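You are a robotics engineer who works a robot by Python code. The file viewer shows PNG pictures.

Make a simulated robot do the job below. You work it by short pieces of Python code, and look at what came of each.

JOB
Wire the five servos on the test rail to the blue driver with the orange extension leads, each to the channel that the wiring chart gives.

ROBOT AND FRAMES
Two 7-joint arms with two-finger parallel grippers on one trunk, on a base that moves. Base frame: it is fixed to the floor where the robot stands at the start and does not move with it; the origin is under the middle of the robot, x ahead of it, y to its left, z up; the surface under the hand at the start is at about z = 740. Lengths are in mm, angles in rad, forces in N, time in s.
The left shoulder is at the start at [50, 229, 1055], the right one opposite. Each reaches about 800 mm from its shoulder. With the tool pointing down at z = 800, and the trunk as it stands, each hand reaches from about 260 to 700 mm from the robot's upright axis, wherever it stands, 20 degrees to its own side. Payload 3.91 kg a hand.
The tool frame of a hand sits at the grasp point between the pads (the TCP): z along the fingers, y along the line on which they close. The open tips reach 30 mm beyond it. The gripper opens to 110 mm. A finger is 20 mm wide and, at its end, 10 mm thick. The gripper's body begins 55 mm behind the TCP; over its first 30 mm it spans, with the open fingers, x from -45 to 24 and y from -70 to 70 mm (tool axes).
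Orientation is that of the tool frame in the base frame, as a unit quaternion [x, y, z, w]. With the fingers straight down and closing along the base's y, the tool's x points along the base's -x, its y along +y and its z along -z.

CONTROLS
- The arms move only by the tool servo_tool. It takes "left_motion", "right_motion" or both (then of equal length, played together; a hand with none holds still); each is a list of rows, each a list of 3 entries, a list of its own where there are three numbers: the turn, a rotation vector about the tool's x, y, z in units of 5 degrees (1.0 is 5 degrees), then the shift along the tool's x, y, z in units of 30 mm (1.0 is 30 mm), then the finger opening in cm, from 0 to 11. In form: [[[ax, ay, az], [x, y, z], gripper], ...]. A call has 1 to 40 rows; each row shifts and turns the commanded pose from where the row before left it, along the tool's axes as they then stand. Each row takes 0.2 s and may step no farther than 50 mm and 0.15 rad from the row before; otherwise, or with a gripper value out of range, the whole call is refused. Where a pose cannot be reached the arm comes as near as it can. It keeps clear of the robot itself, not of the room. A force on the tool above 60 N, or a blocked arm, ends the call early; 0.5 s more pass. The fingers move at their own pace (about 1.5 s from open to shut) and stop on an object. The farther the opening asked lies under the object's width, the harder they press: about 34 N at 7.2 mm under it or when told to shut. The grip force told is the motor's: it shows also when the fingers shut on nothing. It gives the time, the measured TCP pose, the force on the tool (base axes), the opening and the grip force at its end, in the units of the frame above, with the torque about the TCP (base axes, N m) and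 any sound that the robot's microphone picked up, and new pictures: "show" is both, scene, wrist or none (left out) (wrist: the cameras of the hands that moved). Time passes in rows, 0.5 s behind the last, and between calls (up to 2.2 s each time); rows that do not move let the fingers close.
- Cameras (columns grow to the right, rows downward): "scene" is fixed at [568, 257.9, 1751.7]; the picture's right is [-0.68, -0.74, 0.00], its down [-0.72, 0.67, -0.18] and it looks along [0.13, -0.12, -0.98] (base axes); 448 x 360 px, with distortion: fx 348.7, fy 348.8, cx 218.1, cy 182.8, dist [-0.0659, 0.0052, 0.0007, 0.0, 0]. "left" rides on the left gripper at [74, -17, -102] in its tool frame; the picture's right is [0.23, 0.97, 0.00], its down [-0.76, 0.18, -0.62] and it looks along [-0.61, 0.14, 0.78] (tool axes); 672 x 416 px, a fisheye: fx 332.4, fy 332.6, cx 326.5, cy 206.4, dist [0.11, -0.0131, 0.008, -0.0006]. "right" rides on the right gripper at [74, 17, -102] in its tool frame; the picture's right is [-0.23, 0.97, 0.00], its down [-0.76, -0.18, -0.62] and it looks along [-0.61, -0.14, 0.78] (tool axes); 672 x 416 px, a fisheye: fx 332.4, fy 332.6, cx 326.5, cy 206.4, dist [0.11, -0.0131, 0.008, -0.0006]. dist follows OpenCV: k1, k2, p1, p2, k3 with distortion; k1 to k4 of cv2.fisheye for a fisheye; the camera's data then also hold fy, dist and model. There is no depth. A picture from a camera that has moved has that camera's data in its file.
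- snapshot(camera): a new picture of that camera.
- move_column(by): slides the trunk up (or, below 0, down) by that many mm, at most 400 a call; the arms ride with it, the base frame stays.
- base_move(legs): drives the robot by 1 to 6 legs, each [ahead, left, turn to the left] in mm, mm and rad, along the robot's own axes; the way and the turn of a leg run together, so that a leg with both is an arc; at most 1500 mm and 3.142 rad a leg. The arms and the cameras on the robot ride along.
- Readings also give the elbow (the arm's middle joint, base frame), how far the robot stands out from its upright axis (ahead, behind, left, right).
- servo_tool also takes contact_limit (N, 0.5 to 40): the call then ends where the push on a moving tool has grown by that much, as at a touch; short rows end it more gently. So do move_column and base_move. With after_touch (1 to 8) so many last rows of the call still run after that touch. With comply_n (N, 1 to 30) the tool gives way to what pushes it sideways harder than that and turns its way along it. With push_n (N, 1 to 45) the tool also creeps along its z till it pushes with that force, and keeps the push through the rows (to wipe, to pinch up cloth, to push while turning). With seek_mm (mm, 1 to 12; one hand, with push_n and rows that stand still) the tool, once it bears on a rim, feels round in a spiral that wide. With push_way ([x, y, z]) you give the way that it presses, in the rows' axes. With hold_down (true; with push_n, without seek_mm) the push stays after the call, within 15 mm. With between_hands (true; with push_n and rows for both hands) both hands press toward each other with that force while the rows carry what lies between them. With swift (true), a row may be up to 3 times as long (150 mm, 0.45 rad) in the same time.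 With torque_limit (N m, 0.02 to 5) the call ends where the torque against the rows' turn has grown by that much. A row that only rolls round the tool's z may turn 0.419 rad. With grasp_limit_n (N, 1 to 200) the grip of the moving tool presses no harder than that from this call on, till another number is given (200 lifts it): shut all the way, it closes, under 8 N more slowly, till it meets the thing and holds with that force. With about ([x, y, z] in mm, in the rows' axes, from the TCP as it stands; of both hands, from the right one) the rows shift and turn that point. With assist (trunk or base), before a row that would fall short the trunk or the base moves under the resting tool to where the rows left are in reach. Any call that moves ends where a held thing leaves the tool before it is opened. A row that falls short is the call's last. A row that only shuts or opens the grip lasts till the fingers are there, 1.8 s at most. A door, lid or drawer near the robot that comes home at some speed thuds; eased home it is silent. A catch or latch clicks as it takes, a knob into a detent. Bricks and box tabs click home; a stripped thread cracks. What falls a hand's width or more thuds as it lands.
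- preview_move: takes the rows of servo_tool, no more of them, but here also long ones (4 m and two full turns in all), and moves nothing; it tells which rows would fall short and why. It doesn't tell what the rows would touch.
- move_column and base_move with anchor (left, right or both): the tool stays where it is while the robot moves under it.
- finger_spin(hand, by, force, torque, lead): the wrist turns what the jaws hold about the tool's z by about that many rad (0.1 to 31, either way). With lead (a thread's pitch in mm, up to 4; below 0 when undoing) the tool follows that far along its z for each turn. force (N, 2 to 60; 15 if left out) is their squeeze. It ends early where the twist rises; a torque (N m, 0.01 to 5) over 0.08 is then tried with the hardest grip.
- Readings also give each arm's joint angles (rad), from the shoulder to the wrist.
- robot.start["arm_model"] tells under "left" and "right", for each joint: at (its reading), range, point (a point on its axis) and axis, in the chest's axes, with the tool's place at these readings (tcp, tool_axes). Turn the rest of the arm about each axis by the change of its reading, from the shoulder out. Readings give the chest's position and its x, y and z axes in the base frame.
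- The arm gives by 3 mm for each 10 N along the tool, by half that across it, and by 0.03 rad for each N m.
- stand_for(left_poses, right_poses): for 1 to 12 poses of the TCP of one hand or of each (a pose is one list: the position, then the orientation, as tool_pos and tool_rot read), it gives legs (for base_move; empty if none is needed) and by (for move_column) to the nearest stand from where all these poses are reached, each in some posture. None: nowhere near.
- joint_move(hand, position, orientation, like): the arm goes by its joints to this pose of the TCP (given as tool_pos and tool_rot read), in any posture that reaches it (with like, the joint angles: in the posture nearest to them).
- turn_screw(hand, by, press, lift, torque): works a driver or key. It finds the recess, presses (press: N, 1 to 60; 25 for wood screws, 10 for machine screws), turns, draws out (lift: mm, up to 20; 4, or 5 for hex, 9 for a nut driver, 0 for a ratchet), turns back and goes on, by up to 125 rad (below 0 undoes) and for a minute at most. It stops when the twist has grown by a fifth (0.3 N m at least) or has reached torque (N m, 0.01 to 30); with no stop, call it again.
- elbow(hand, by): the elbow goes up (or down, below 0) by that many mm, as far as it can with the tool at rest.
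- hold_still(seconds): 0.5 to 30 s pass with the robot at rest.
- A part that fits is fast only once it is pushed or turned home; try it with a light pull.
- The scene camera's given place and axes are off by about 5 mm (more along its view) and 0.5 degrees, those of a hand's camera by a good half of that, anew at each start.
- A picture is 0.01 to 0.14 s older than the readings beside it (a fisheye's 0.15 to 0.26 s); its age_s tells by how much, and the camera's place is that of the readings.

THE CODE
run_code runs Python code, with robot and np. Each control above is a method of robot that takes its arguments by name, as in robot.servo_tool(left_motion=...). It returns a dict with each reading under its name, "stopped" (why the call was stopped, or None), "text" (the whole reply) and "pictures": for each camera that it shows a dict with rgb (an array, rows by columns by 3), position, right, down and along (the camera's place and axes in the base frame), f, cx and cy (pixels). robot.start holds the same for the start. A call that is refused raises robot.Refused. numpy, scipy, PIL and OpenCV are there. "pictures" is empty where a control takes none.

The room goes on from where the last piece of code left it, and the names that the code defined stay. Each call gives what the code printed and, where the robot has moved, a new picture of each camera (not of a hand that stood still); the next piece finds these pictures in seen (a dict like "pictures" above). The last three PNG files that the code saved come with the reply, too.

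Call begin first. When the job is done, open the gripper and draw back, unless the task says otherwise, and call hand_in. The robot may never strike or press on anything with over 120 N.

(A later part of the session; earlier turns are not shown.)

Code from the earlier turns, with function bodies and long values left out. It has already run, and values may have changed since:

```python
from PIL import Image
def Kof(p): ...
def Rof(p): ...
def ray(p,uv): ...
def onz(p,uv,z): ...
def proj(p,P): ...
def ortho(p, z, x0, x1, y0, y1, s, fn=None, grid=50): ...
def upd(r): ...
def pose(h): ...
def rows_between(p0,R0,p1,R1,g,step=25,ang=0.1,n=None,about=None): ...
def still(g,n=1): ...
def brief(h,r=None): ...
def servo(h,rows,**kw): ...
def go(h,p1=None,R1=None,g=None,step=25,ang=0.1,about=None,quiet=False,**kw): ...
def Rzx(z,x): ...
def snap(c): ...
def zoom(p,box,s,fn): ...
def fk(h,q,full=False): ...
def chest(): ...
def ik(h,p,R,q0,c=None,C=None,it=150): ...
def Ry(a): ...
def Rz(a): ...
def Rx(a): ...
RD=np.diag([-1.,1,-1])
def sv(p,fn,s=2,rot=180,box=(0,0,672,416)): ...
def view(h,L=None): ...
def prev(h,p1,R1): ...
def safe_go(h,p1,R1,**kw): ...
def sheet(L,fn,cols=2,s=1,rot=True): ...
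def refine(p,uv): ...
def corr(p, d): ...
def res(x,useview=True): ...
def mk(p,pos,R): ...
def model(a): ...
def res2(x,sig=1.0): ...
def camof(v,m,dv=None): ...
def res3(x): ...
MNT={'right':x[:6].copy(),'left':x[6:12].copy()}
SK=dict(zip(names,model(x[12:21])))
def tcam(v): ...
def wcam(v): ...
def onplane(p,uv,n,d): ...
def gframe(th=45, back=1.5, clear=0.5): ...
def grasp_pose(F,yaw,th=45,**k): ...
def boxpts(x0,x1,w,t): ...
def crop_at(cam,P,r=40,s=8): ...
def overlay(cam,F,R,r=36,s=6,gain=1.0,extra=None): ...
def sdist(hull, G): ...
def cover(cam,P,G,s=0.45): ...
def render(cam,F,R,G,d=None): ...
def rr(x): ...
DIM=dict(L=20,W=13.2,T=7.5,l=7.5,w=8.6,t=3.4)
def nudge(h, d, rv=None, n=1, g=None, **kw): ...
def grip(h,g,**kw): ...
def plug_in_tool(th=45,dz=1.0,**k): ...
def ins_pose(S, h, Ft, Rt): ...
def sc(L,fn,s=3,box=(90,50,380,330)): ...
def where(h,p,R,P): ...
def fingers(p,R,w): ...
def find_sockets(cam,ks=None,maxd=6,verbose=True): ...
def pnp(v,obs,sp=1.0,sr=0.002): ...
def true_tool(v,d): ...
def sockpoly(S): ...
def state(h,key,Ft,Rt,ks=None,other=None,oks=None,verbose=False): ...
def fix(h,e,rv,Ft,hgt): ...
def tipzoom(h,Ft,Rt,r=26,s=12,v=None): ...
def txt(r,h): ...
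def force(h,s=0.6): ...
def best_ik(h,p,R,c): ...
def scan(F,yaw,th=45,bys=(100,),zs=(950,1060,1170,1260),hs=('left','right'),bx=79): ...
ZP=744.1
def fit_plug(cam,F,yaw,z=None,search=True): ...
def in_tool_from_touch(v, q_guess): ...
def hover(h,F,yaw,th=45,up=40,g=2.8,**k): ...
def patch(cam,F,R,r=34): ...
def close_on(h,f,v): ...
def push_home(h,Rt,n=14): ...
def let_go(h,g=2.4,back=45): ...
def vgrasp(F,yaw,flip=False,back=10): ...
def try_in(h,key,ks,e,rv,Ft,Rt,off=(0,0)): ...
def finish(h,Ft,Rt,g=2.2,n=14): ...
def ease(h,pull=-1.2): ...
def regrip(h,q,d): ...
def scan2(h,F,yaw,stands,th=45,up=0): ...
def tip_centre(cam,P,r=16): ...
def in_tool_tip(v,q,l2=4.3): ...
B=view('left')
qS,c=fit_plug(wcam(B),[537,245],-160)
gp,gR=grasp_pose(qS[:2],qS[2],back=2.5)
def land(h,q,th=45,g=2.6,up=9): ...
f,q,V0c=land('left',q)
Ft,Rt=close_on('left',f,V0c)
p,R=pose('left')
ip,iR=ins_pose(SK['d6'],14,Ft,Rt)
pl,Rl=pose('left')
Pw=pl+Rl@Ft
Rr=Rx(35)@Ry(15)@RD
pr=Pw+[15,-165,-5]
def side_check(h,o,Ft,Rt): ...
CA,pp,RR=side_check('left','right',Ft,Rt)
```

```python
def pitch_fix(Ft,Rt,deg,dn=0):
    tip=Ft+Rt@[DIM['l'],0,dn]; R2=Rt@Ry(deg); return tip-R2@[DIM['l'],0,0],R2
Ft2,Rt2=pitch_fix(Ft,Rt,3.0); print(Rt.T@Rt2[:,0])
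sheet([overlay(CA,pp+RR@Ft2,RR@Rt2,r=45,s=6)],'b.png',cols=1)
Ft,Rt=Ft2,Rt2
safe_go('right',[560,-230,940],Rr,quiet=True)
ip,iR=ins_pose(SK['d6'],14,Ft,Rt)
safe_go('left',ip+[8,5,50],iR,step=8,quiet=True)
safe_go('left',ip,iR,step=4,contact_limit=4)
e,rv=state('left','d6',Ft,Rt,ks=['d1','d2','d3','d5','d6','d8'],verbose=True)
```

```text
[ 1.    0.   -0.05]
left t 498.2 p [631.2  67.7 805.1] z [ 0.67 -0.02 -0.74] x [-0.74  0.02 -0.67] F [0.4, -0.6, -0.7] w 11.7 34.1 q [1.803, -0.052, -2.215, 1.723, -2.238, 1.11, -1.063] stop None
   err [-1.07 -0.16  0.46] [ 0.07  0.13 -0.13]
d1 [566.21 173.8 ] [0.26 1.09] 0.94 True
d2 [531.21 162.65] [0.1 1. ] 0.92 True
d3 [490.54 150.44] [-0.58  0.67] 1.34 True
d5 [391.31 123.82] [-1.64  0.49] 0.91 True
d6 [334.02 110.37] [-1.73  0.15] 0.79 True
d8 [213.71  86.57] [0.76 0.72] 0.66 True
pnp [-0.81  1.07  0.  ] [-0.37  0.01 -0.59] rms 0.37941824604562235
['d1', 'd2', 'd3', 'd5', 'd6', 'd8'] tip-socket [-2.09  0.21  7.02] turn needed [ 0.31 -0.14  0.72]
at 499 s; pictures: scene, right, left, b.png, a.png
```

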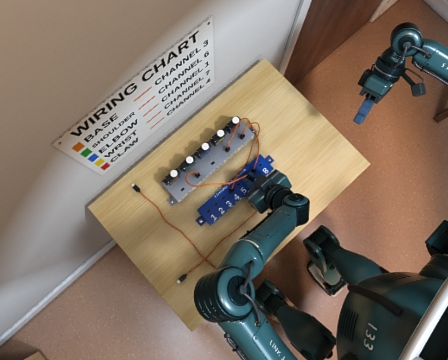

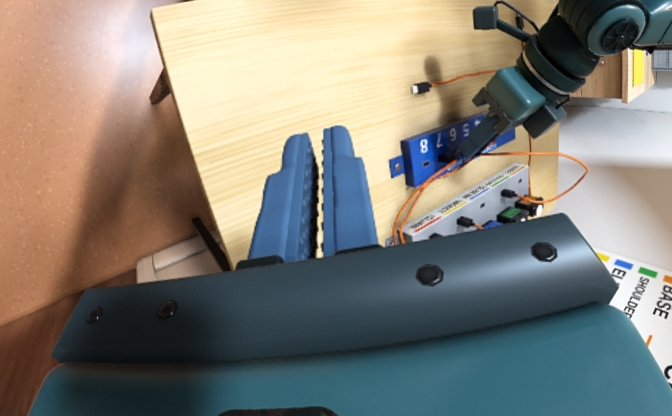

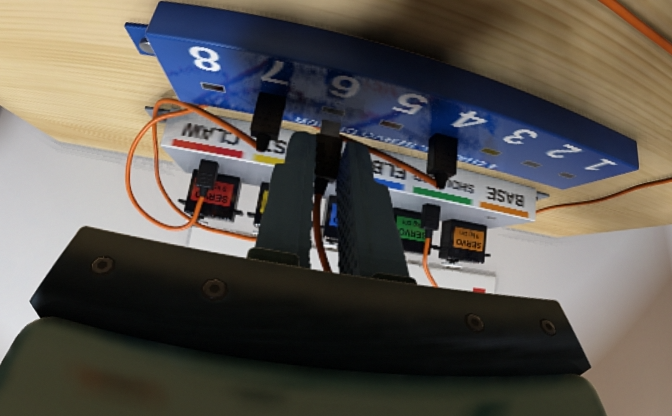

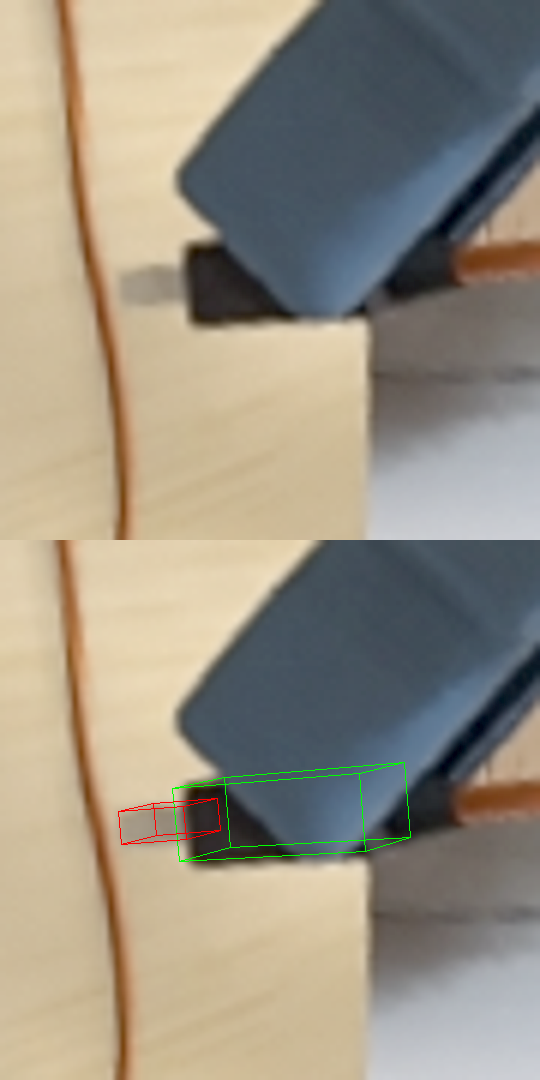

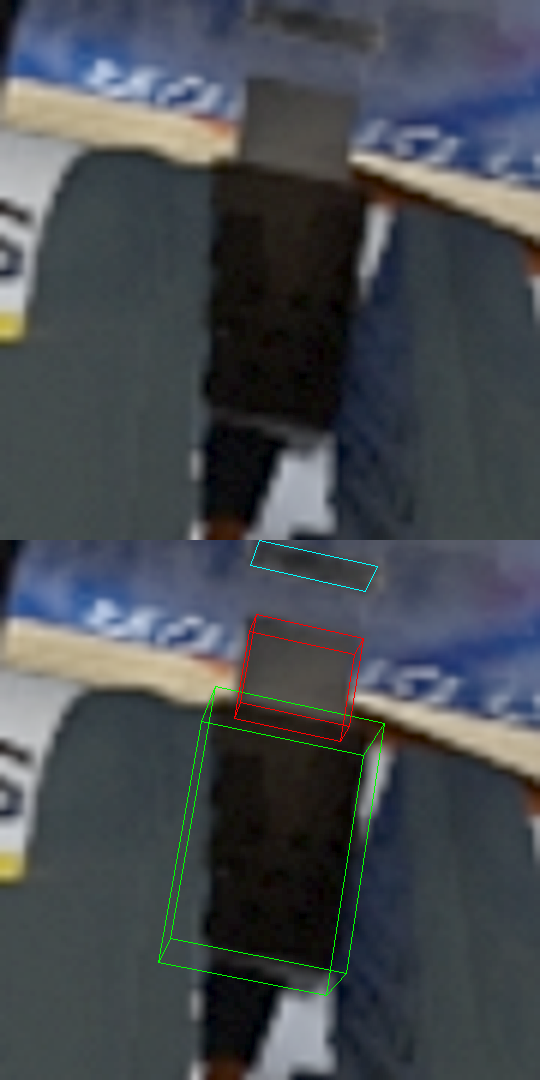

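```python
e,rv=try_in('left','d6',['d1','d2','d3','d5','d6','d8'],e*[0.85,1,1],rv*0.2,Ft,Rt,off=(0,0))
Image.open('a.png').save('c.png')
if e[2]<-1.0: finish('left',Ft,Rt,g=1.8)
```

```text
pnp [-0.39 -0.18 -1.09] [-0.42  0.01 -0.67] rms 0.39314025822099585
['d1', 'd2', 'd3', 'd5', 'd6', 'd8'] tip-socket [-0.57 -0.1   1.02] turn needed [ 0.35 -0.14  0.8 ]
STOPPED stopped in row 10 (left hand): the force on the tool changed by as much as was asked; the commanded pose now lies on the row's line, as far along as the tool got
[ 3.3 -0.7 -4.6]
pnp [-2.35 -0.13  0.3 ] [-0.22  0.01 -0.38] rms 0.2987413722465952
['d1', 'd2', 'd3', 'd5', 'd8'] tip-socket [ 0.88 -0.29 -1.99] turn needed [ 0.08 -0.14  0.36]
heard: snap
stops so far: 1
sank [-2.7  0.2 -5.6] F [-3.2, 4.1, 14.0]
pull [-2.3  1.4 -2.8] rose [ 0.5  0.6 -0.1]
[-0.1 -0.6 -0.2]
at 517 s; pictures: scene, left, c.png, b.png, a.png
```

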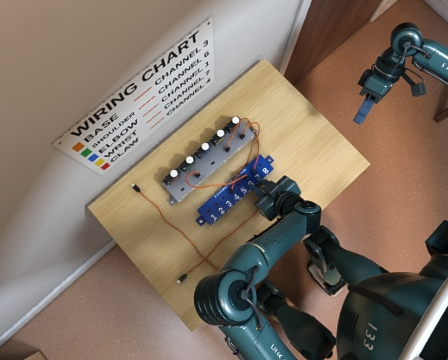

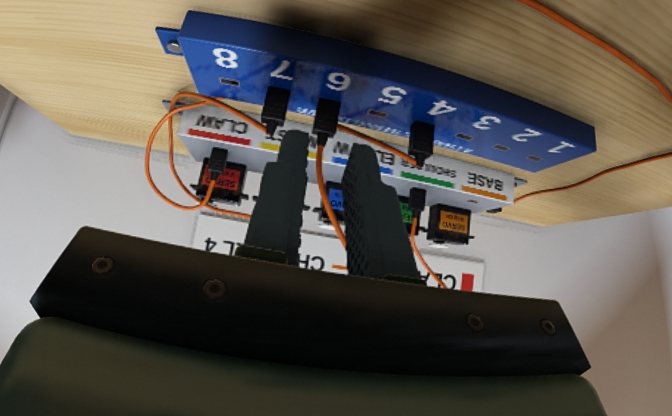

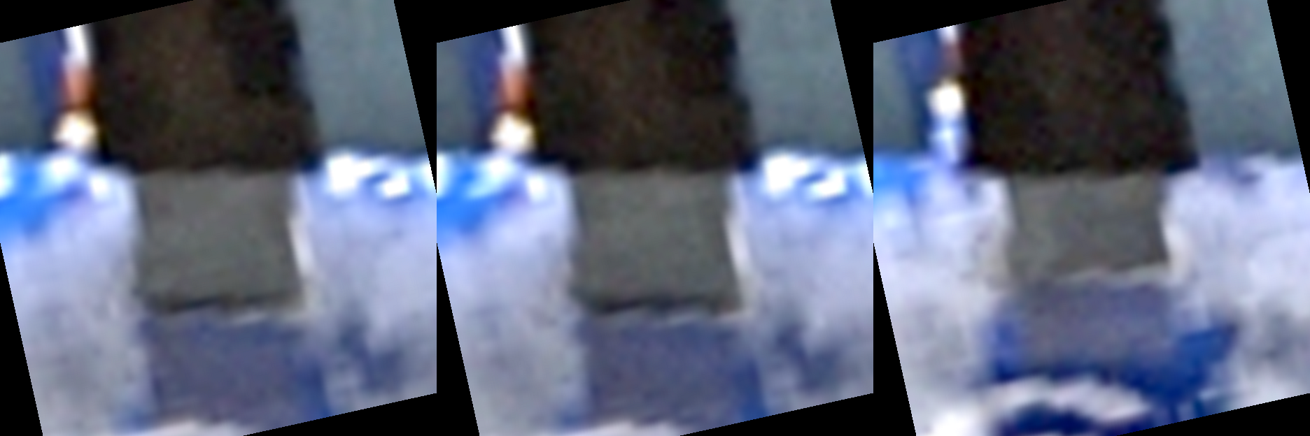

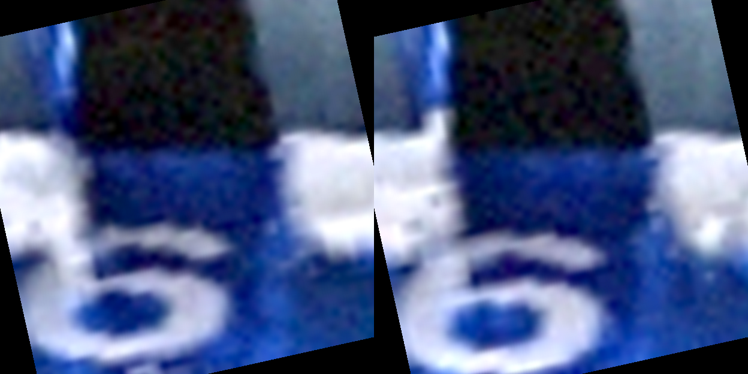

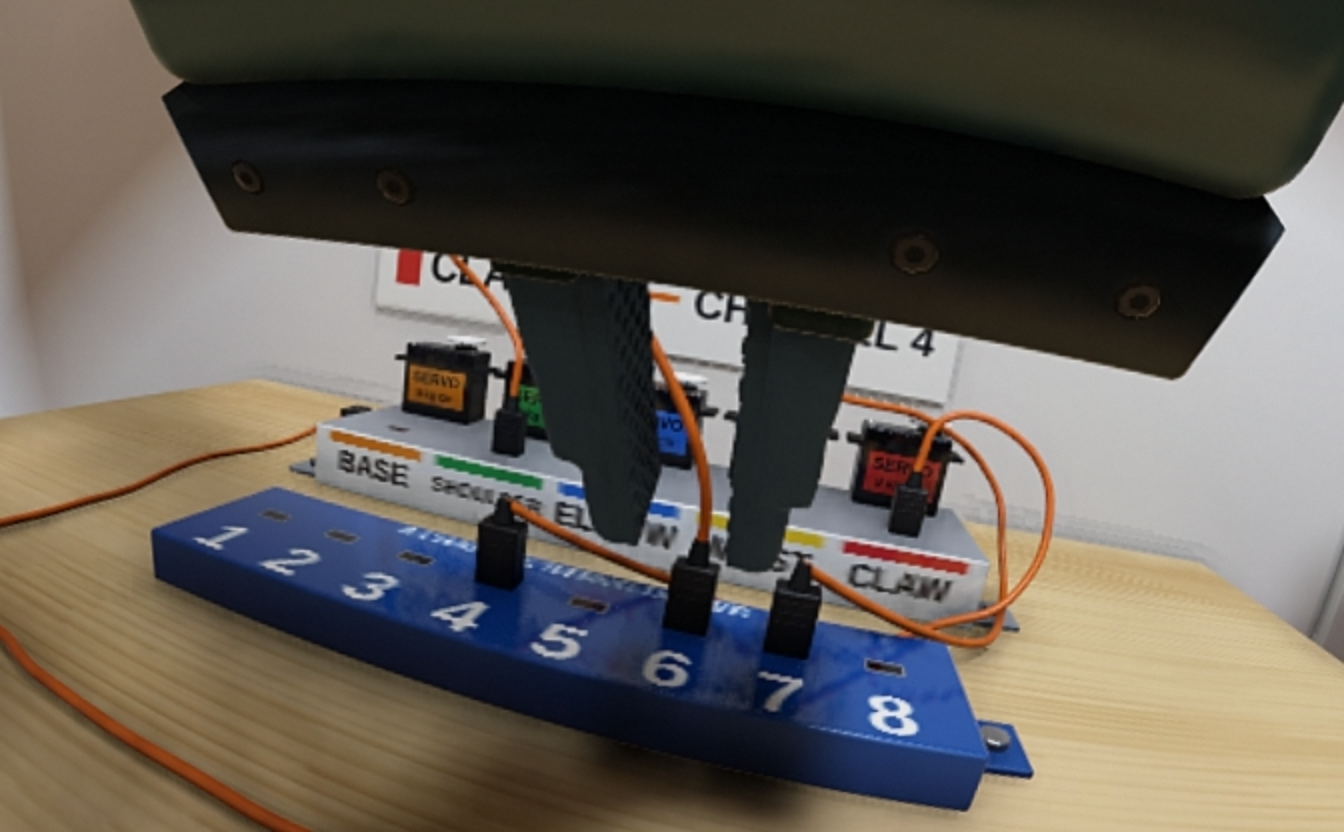

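```python
p,R=pose('left'); go('left',p+[-70,0,40],R,step=10,quiet=True)
safe_go('left',[520,130,900],Ry(-25)@RD,g=11,quiet=True)
B=view('left'); sv(B,'a.png',2)
safe_go('right',[640,-150,900],Rx(25)@Rz(-75)@RD,g=11,quiet=True)
A=view('right'); sv(A,'b.png',2); C=snap('scene'); sc([C],'c.png',3.5)
```

```text
at 525 s; pictures: scene, right, left, a.png, b.png, c.png
```

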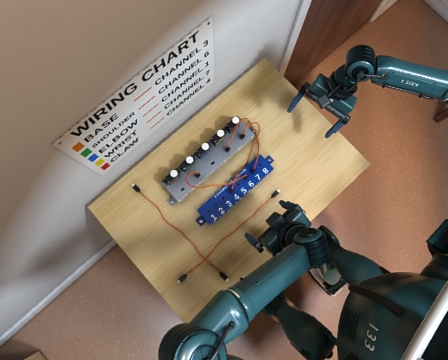

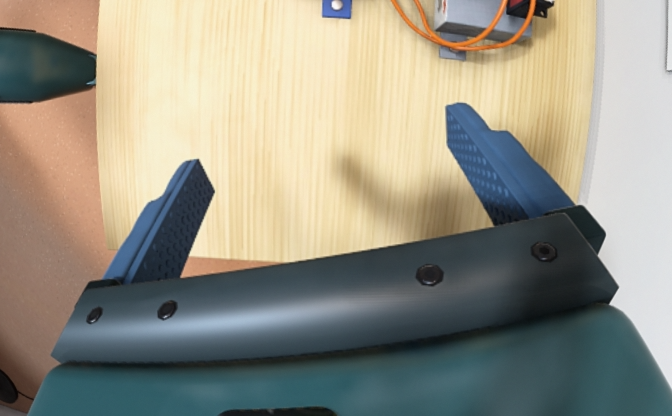

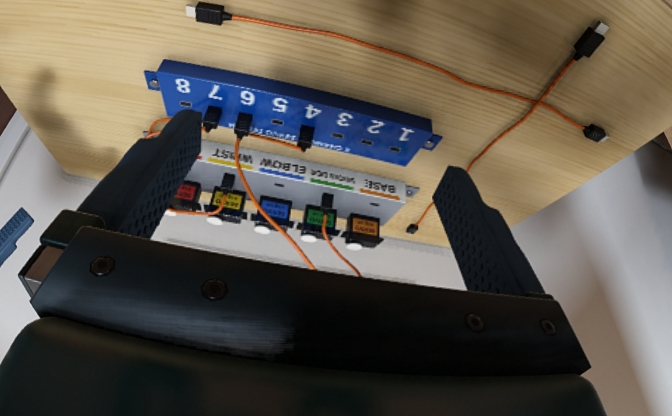

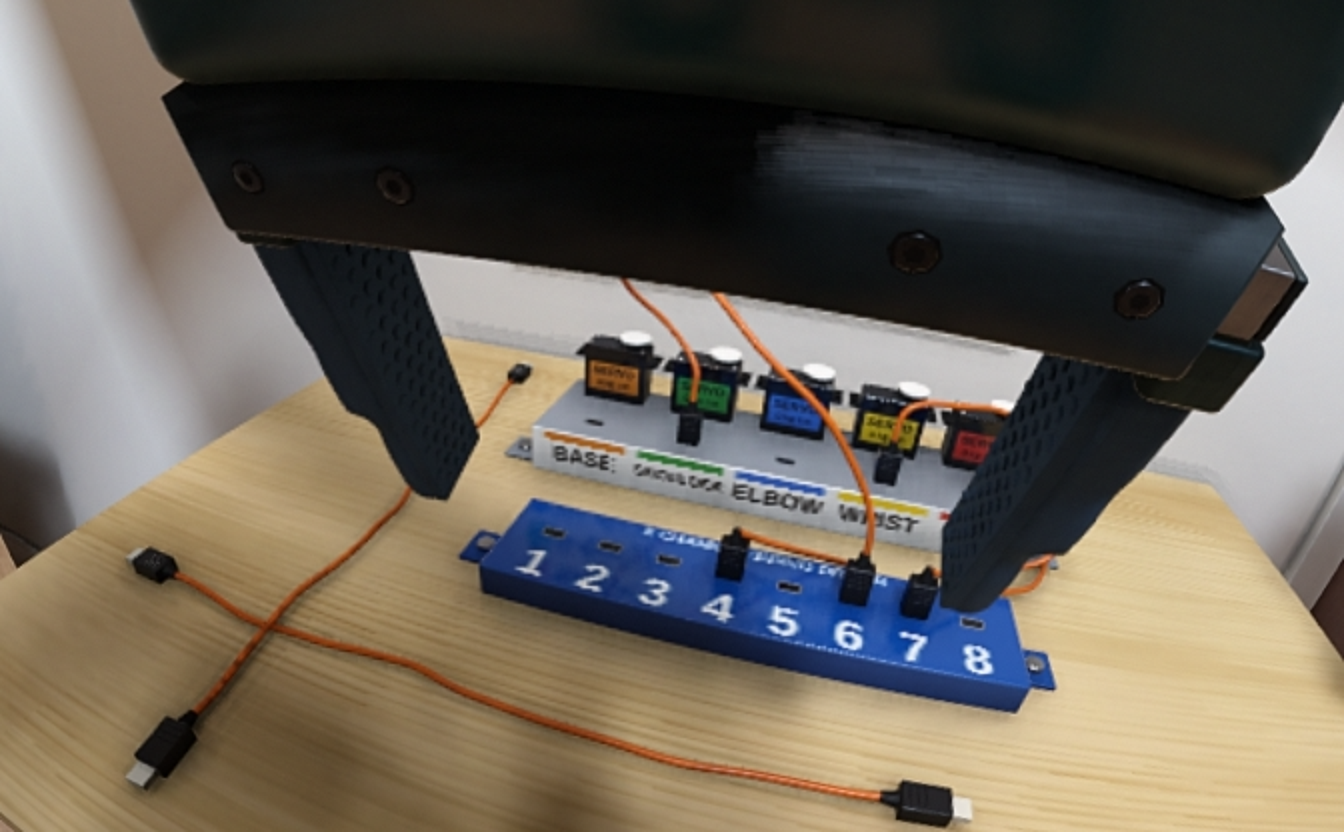

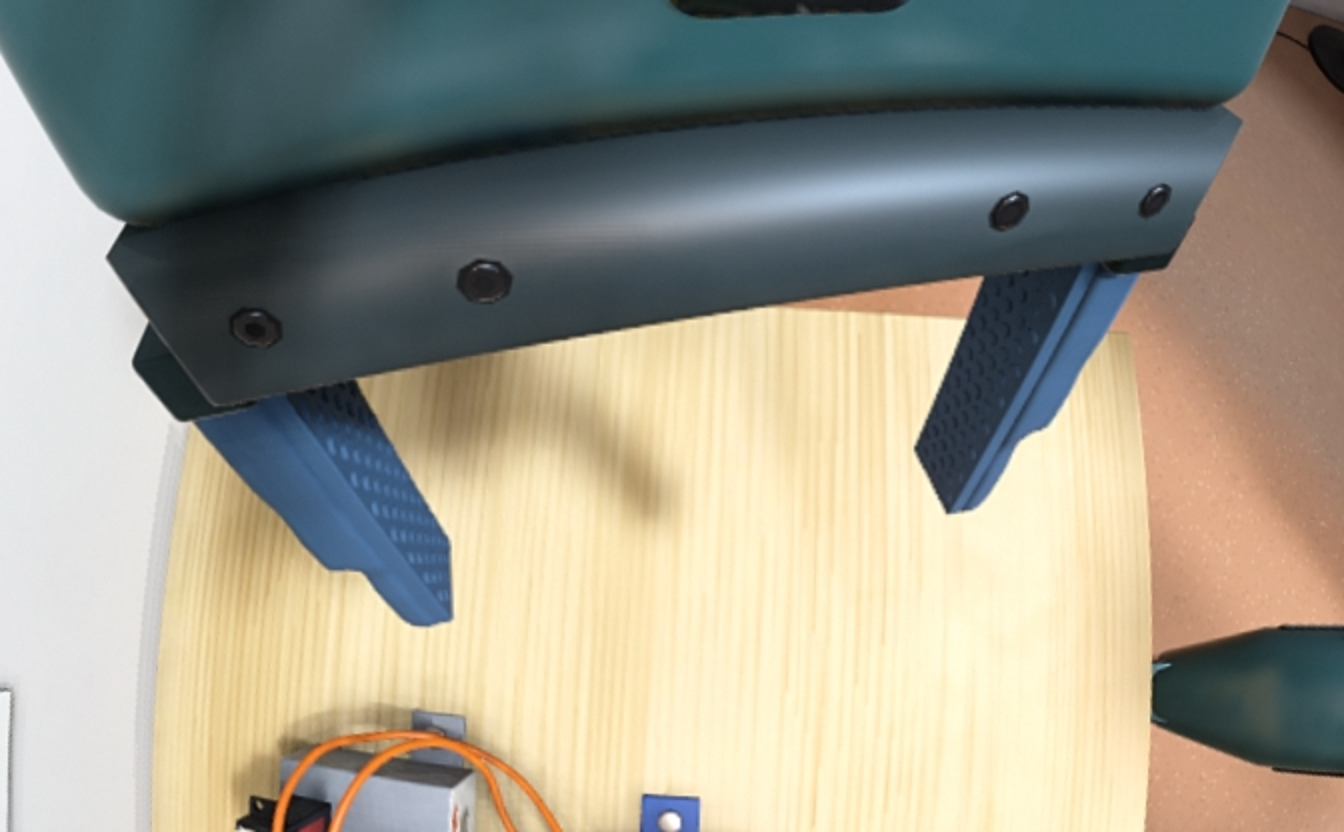

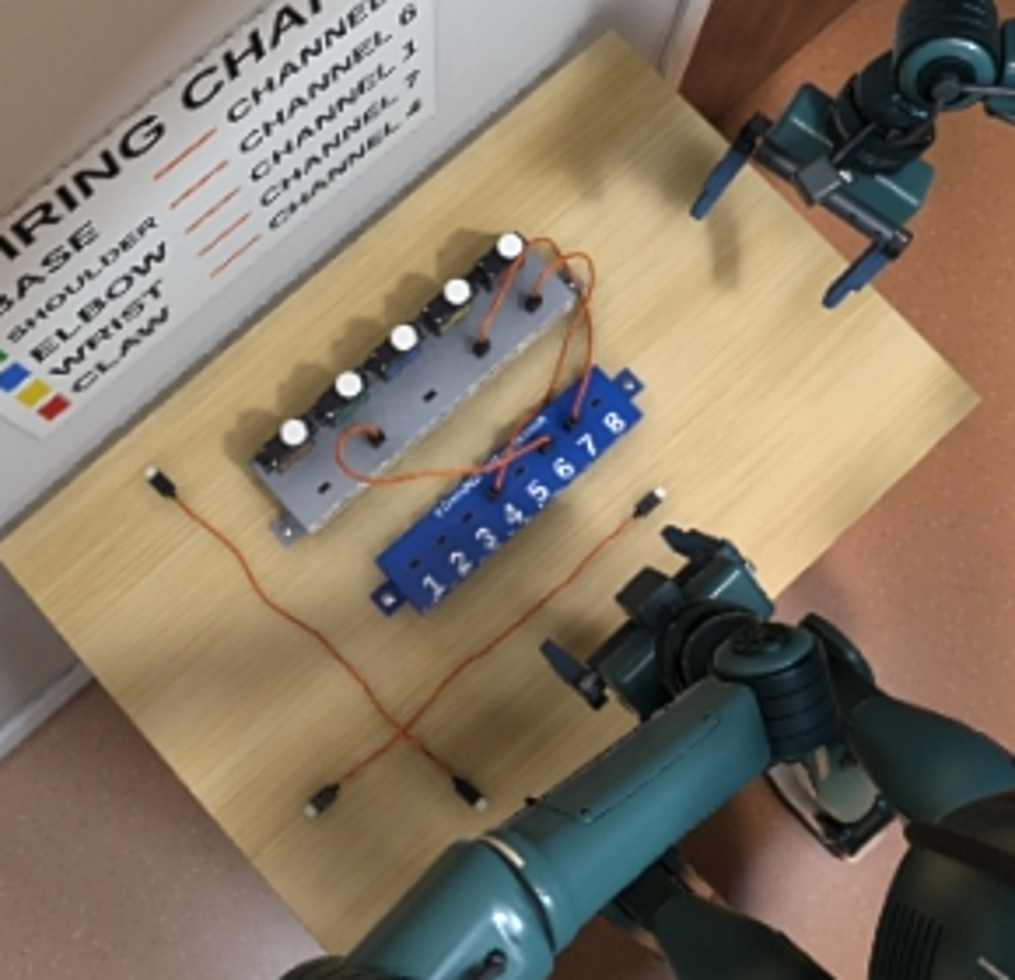

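```python
safe_go('left',[560,150,900],Ry(-48)@RD,quiet=True)
B=view('left')
safe_go('right',[660,-110,900],Rx(55)@Ry(5)@RD,quiet=True)
A=view('right'); sv(B,'a.png',2,rot=0); sv(A,'b.png',2,rot=0)
```

```text
at 530 s; pictures: scene, right, left, a.png, b.png
```

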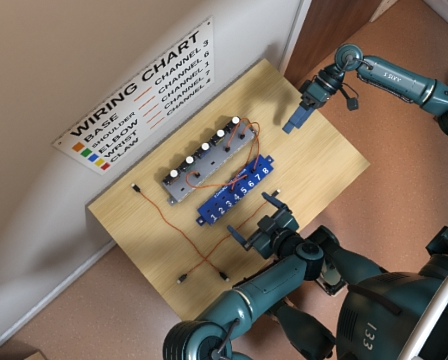

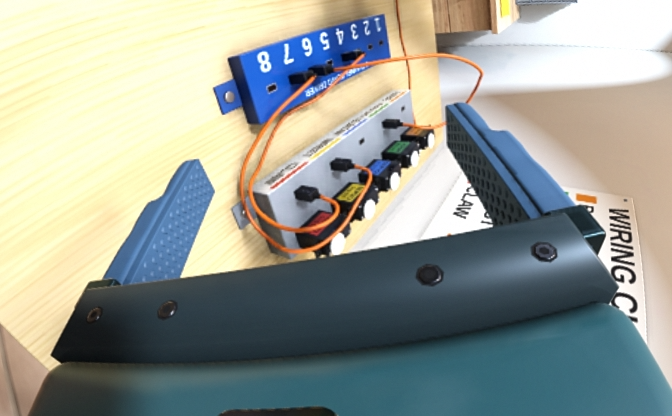

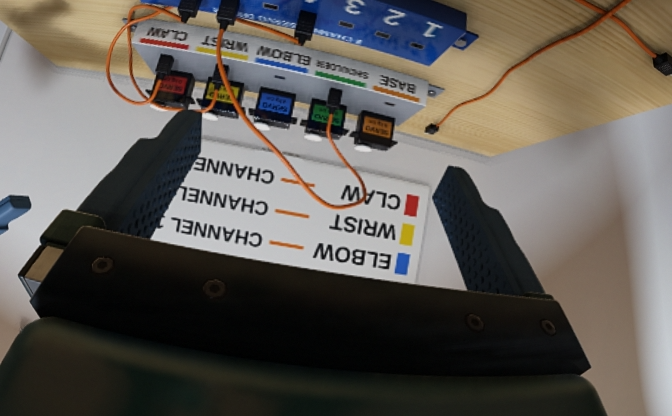

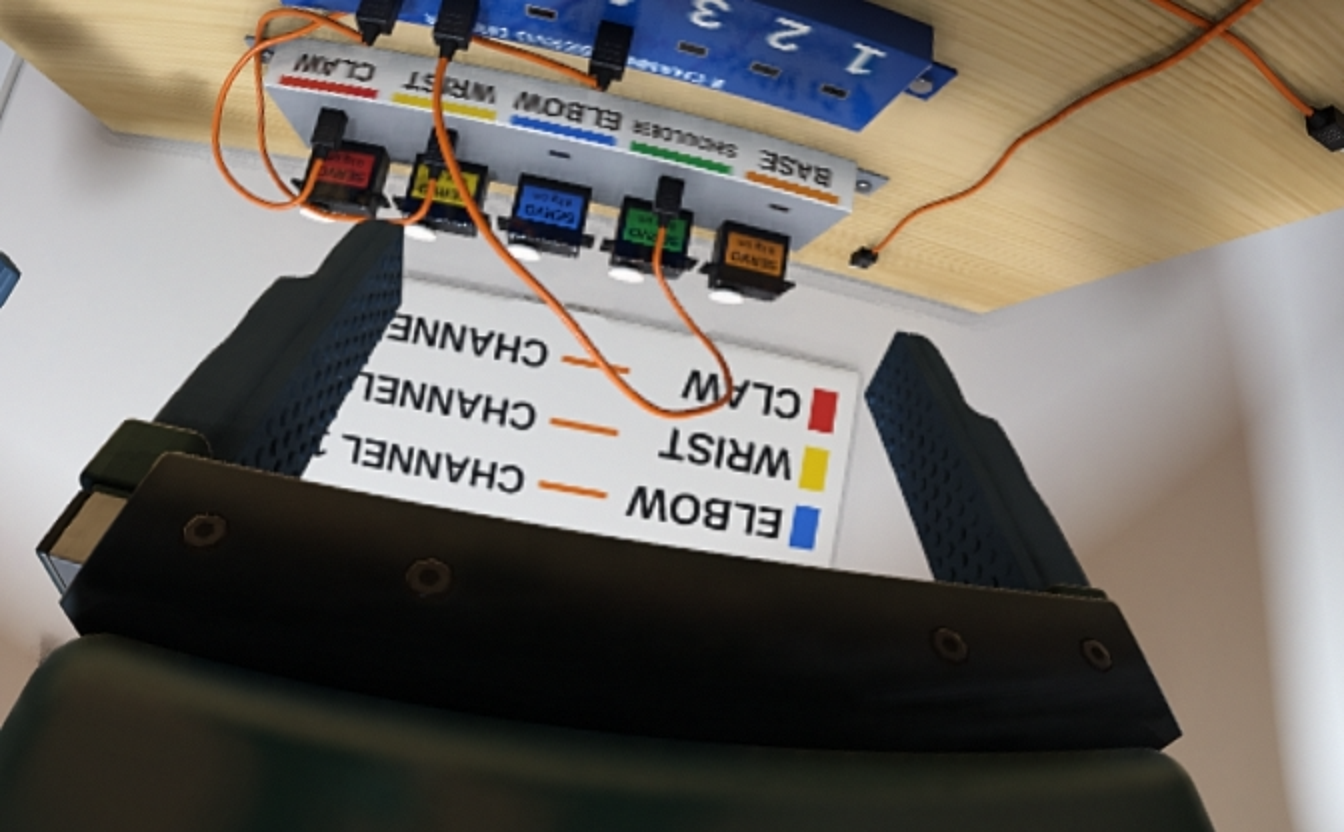

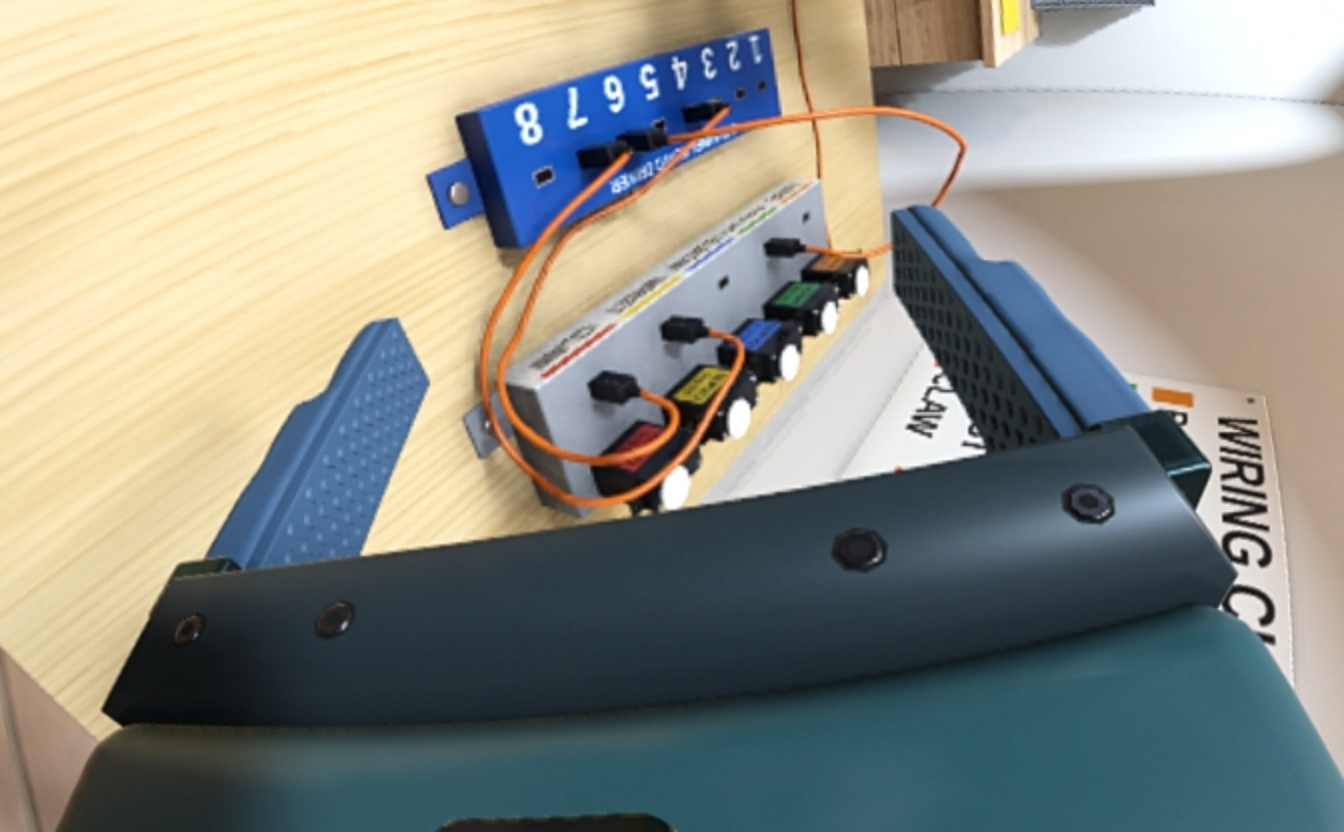

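```python
def tri_curve(c1,pts1,c2,poly2):
    poly2=np.array(poly2,float); dense=np.concatenate([np.linspace(a,b,30) for a,b in zip(poly2[:-1],poly2[1:])]); R2=ray(c2,dense); o1=np.array(c1['position']);o2=np.array(c2['position']); out=[]
    for d in ray(c1,pts1):
        n=np.cross(d,R2); dist=np.abs(n@(o2-o1))/np.linalg.norm(n,axis=1)
        loc=[i for i in range(len(dist)) if dist[i]<2.0 and dist[i]<=dist[max(0,i-8):i+9].min()]
        c=[]
        for i in loc:
            t=np.linalg.lstsq(np.c_[d,-R2[i]],o2-o1,rcond=None)[0]; c.append(np.round(o1+t[0]*d))
        print([list(map(int,x)) for x in c])
tri_curve(wcam(B),np.array([(440,70),(445,150),(490,230),(560,310),(610,375),(665,413),(715,405),(728,375),(690,320),(658,265)])/2,wcam(A),np.array([(670,138),(740,128),(800,117),(860,110),(910,113),(950,130),(963,148),(950,180),(935,205),(890,250),(850,255),(810,248)])/2)
```

```text
[[655, 67, 791]]
[[656, 76, 821]]
[[657, 98, 846]]
[[662, 126, 868], [735, 125, 853]]
[[673, 148, 885], [720, 152, 879]]
[[692, 173, 893], [692, 173, 893]]
[[694, 193, 886], [705, 196, 885]]
[[684, 194, 875], [737, 207, 866]]
[[673, 173, 859], [761, 189, 839]]
[[667, 157, 843], [667, 157, 843], [754, 167, 816]]
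at 530 s; pictures: none, as the robot has not moved
```

```python
safe_go('left',[480,400,960],RD,quiet=True)
P=np.array([664,131,872.]); hdir=np.array([0.3,0.954,0]); 
def Rc(t): 
    t=np.radians(t); return Rzx(hdir*np.sin(t)+np.array([0,0,-np.cos(t)]),hdir)
R1=Rc(28)
safe_go('right',[630,-20,980],R1,g=3.0,quiet=True)
safe_go('right',P-70*R1[:,2],R1,quiet=True)
safe_go('right',P-20*R1[:,2],R1,step=6,contact_limit=3)
A=view('right'); sv(A,'a.png',2,rot=0)
```

```text
right t 541.2 p [658.5 121.4 889.8] z [ 0.14  0.45 -0.88] x [0.26 0.84 0.47] F [-0.6, 0.0, -0.3] w 30.4 0.2 q [1.653, 0.428, -1.712, 1.566, -1.415, 0.976, -0.166] stop None
   err [-2.68 -0.64  0.14] [0.31 0.02 0.37]
at 542 s; pictures: scene, right, left, a.png
```

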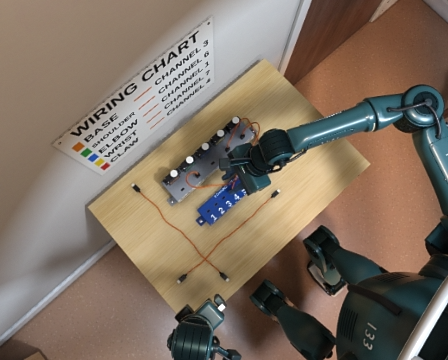

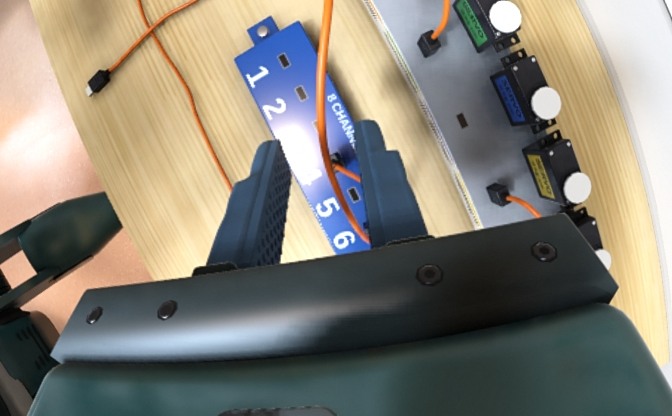

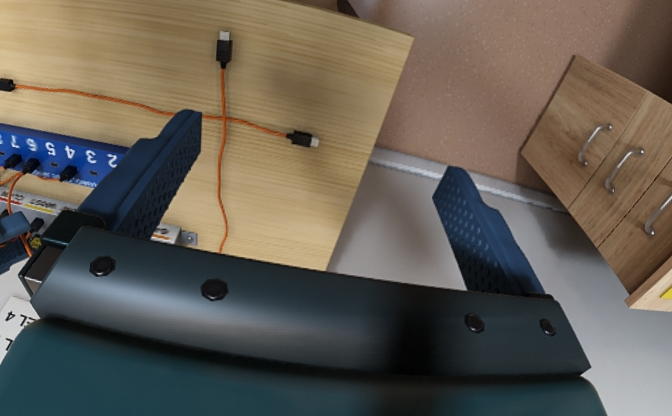

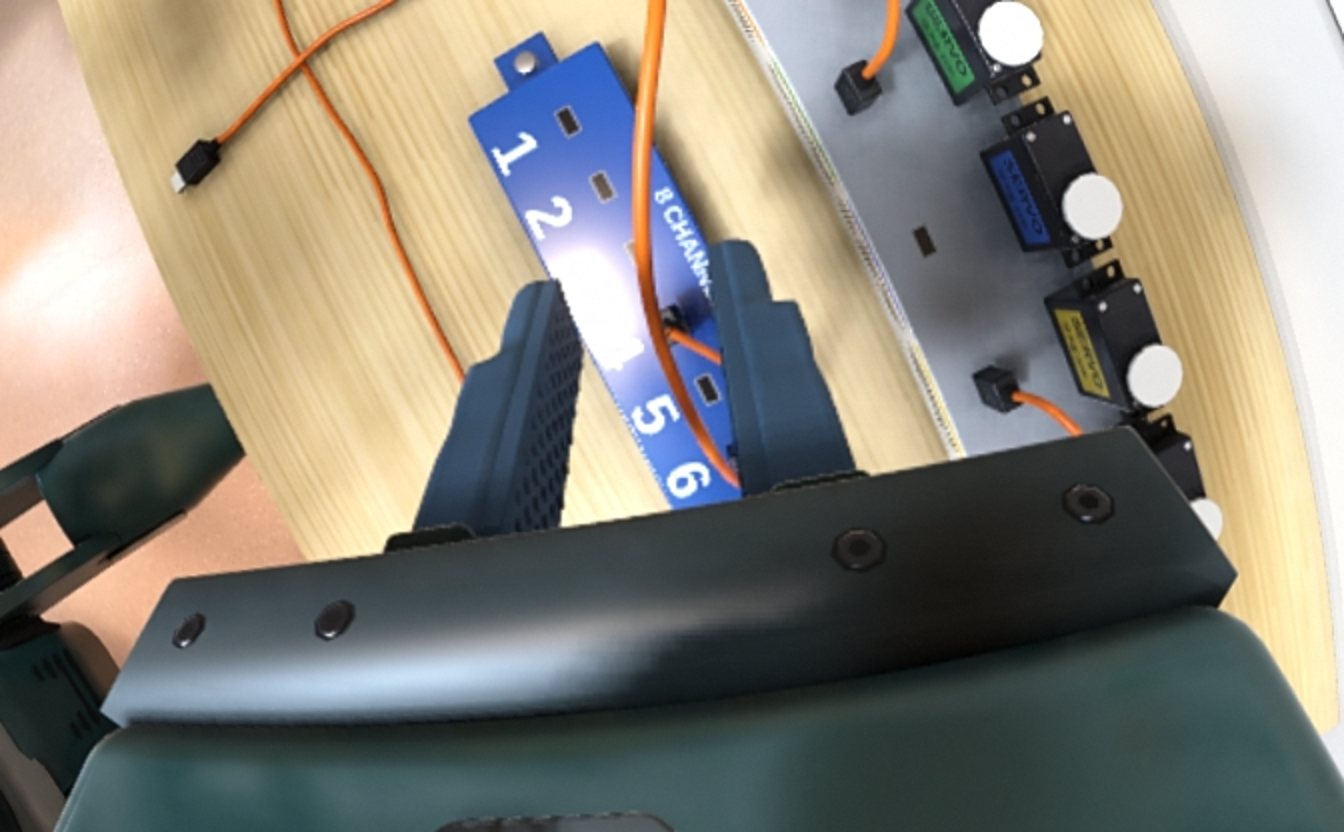

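```python
grip('right',0.2); servo('right',still(0.2,3)); brief('right')
for Pn,t in(([680,150,835],12),([700,158,795],0),([705,158,764],-6)):
    Rn=Rc(t); r=safe_go('right',np.array(Pn)-20*Rn[:,2],Rn,step=5,contact_limit=3,about=[0,0,20])
    if r is None or r['stopped']: break
A=view('right'); sv(A,'a.png',2,rot=0); C=snap('scene'); sc([C],'c.png',3.5)
```

```text
right t 543.2 p [658.6 121.  890.2] z [ 0.14  0.45 -0.88] x [0.26 0.84 0.47] F [-0.2, -0.9, 0.6] w 1.9 33.7 q [1.653, 0.429, -1.712, 1.566, -1.415, 0.976, -0.164] stop None
right t 545.7 p [678.4 147.7 855.1] z [ 0.06  0.2  -0.98] x [0.29 0.93 0.21] F [-0.7, -0.3, 0.9] w 1.9 33.9 q [1.649, 0.143, -1.787, 1.229, -1.386, 1.201, -0.206] stop None
   err [-0.35  1.67  0.54] [-0.09 -0.03 -0.05]
right t 548.2 p [699.4 158.9 815.2] z [-0.  0. -1.] x [ 0.3   0.95 -0.  ] F [-1.4, -0.3, 0.3] w 1.9 33.9 q [1.571, -0.11, -1.852, 0.812, -1.372, 1.37, -0.358] stop None
   err [-0.6  0.9  0.2] [0.02 0.16 0.05]
right t 550.1 p [705.  157.6 782.5] z [-0.03 -0.1  -1.  ] x [ 0.3   0.95 -0.1 ] F [-0.9, -0.4, 0.6] w 1.6 34.5 q [1.485, -0.26, -1.902, 0.534, -1.396, 1.431, -0.464] stop None
   err [-0.63 -2.39 -1.39] [ 0.21 -0.31 -0.21]
at 551 s; pictures: scene, right, a.png, c.png
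```

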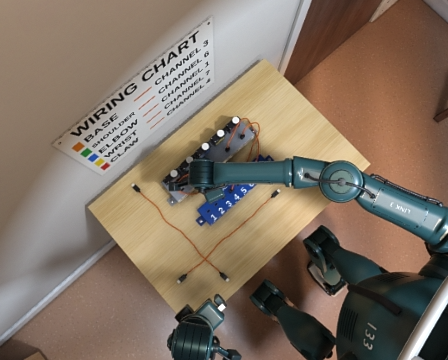

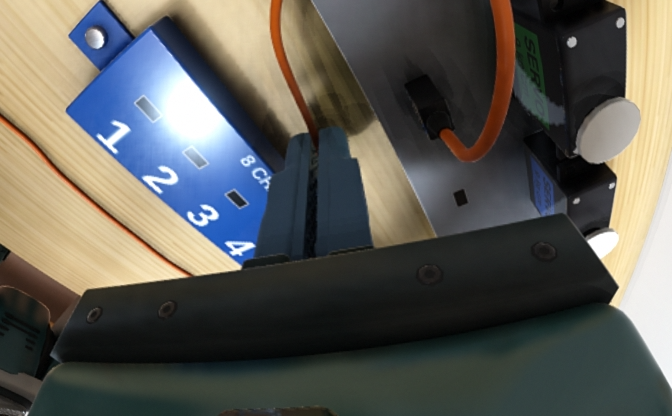

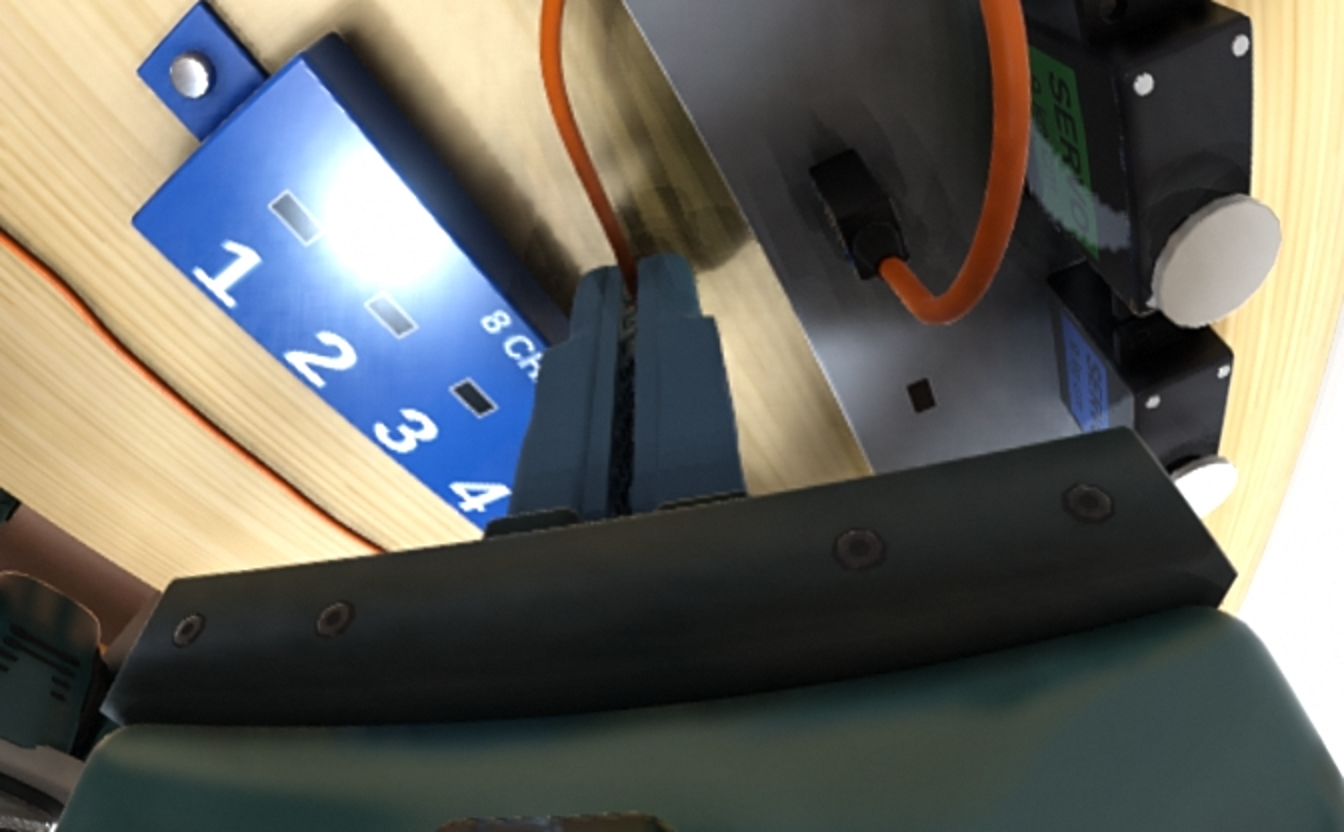

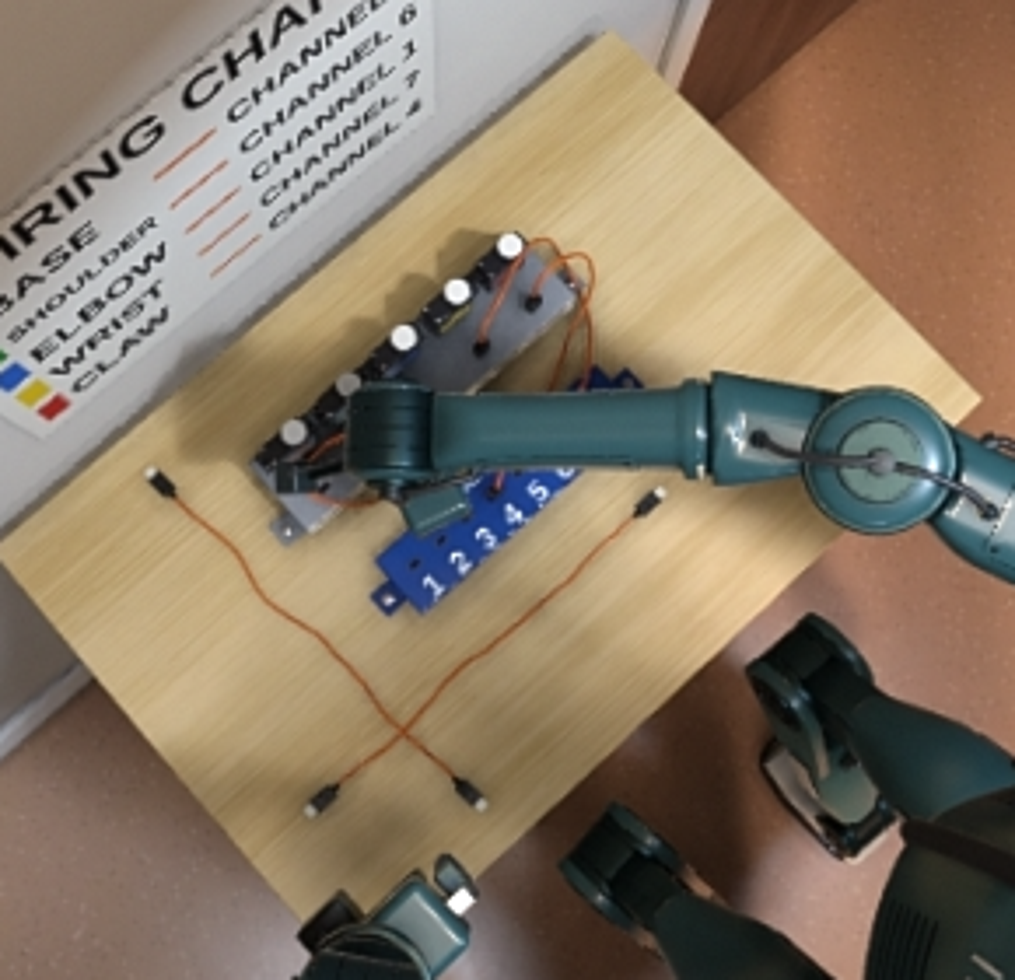

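```python
grip('right',1.6); upd(robot.hold_still(seconds=1))
p,R=pose('right'); go('right',p+[-4,-5,70],R,step=5,contact_limit=3,quiet=True)
safe_go('right',[640,20,960],Rc(15),quiet=True)
safe_go('right',[500,-220,950],Rz(-30)@RD,quiet=True)
safe_go('left',[660,200,900],Ry(-5)@RD,quiet=True)
B=view('left'); sv(B,'a.png',2)
```

```text
at 564 s; pictures: scene, right, left, a.png
```

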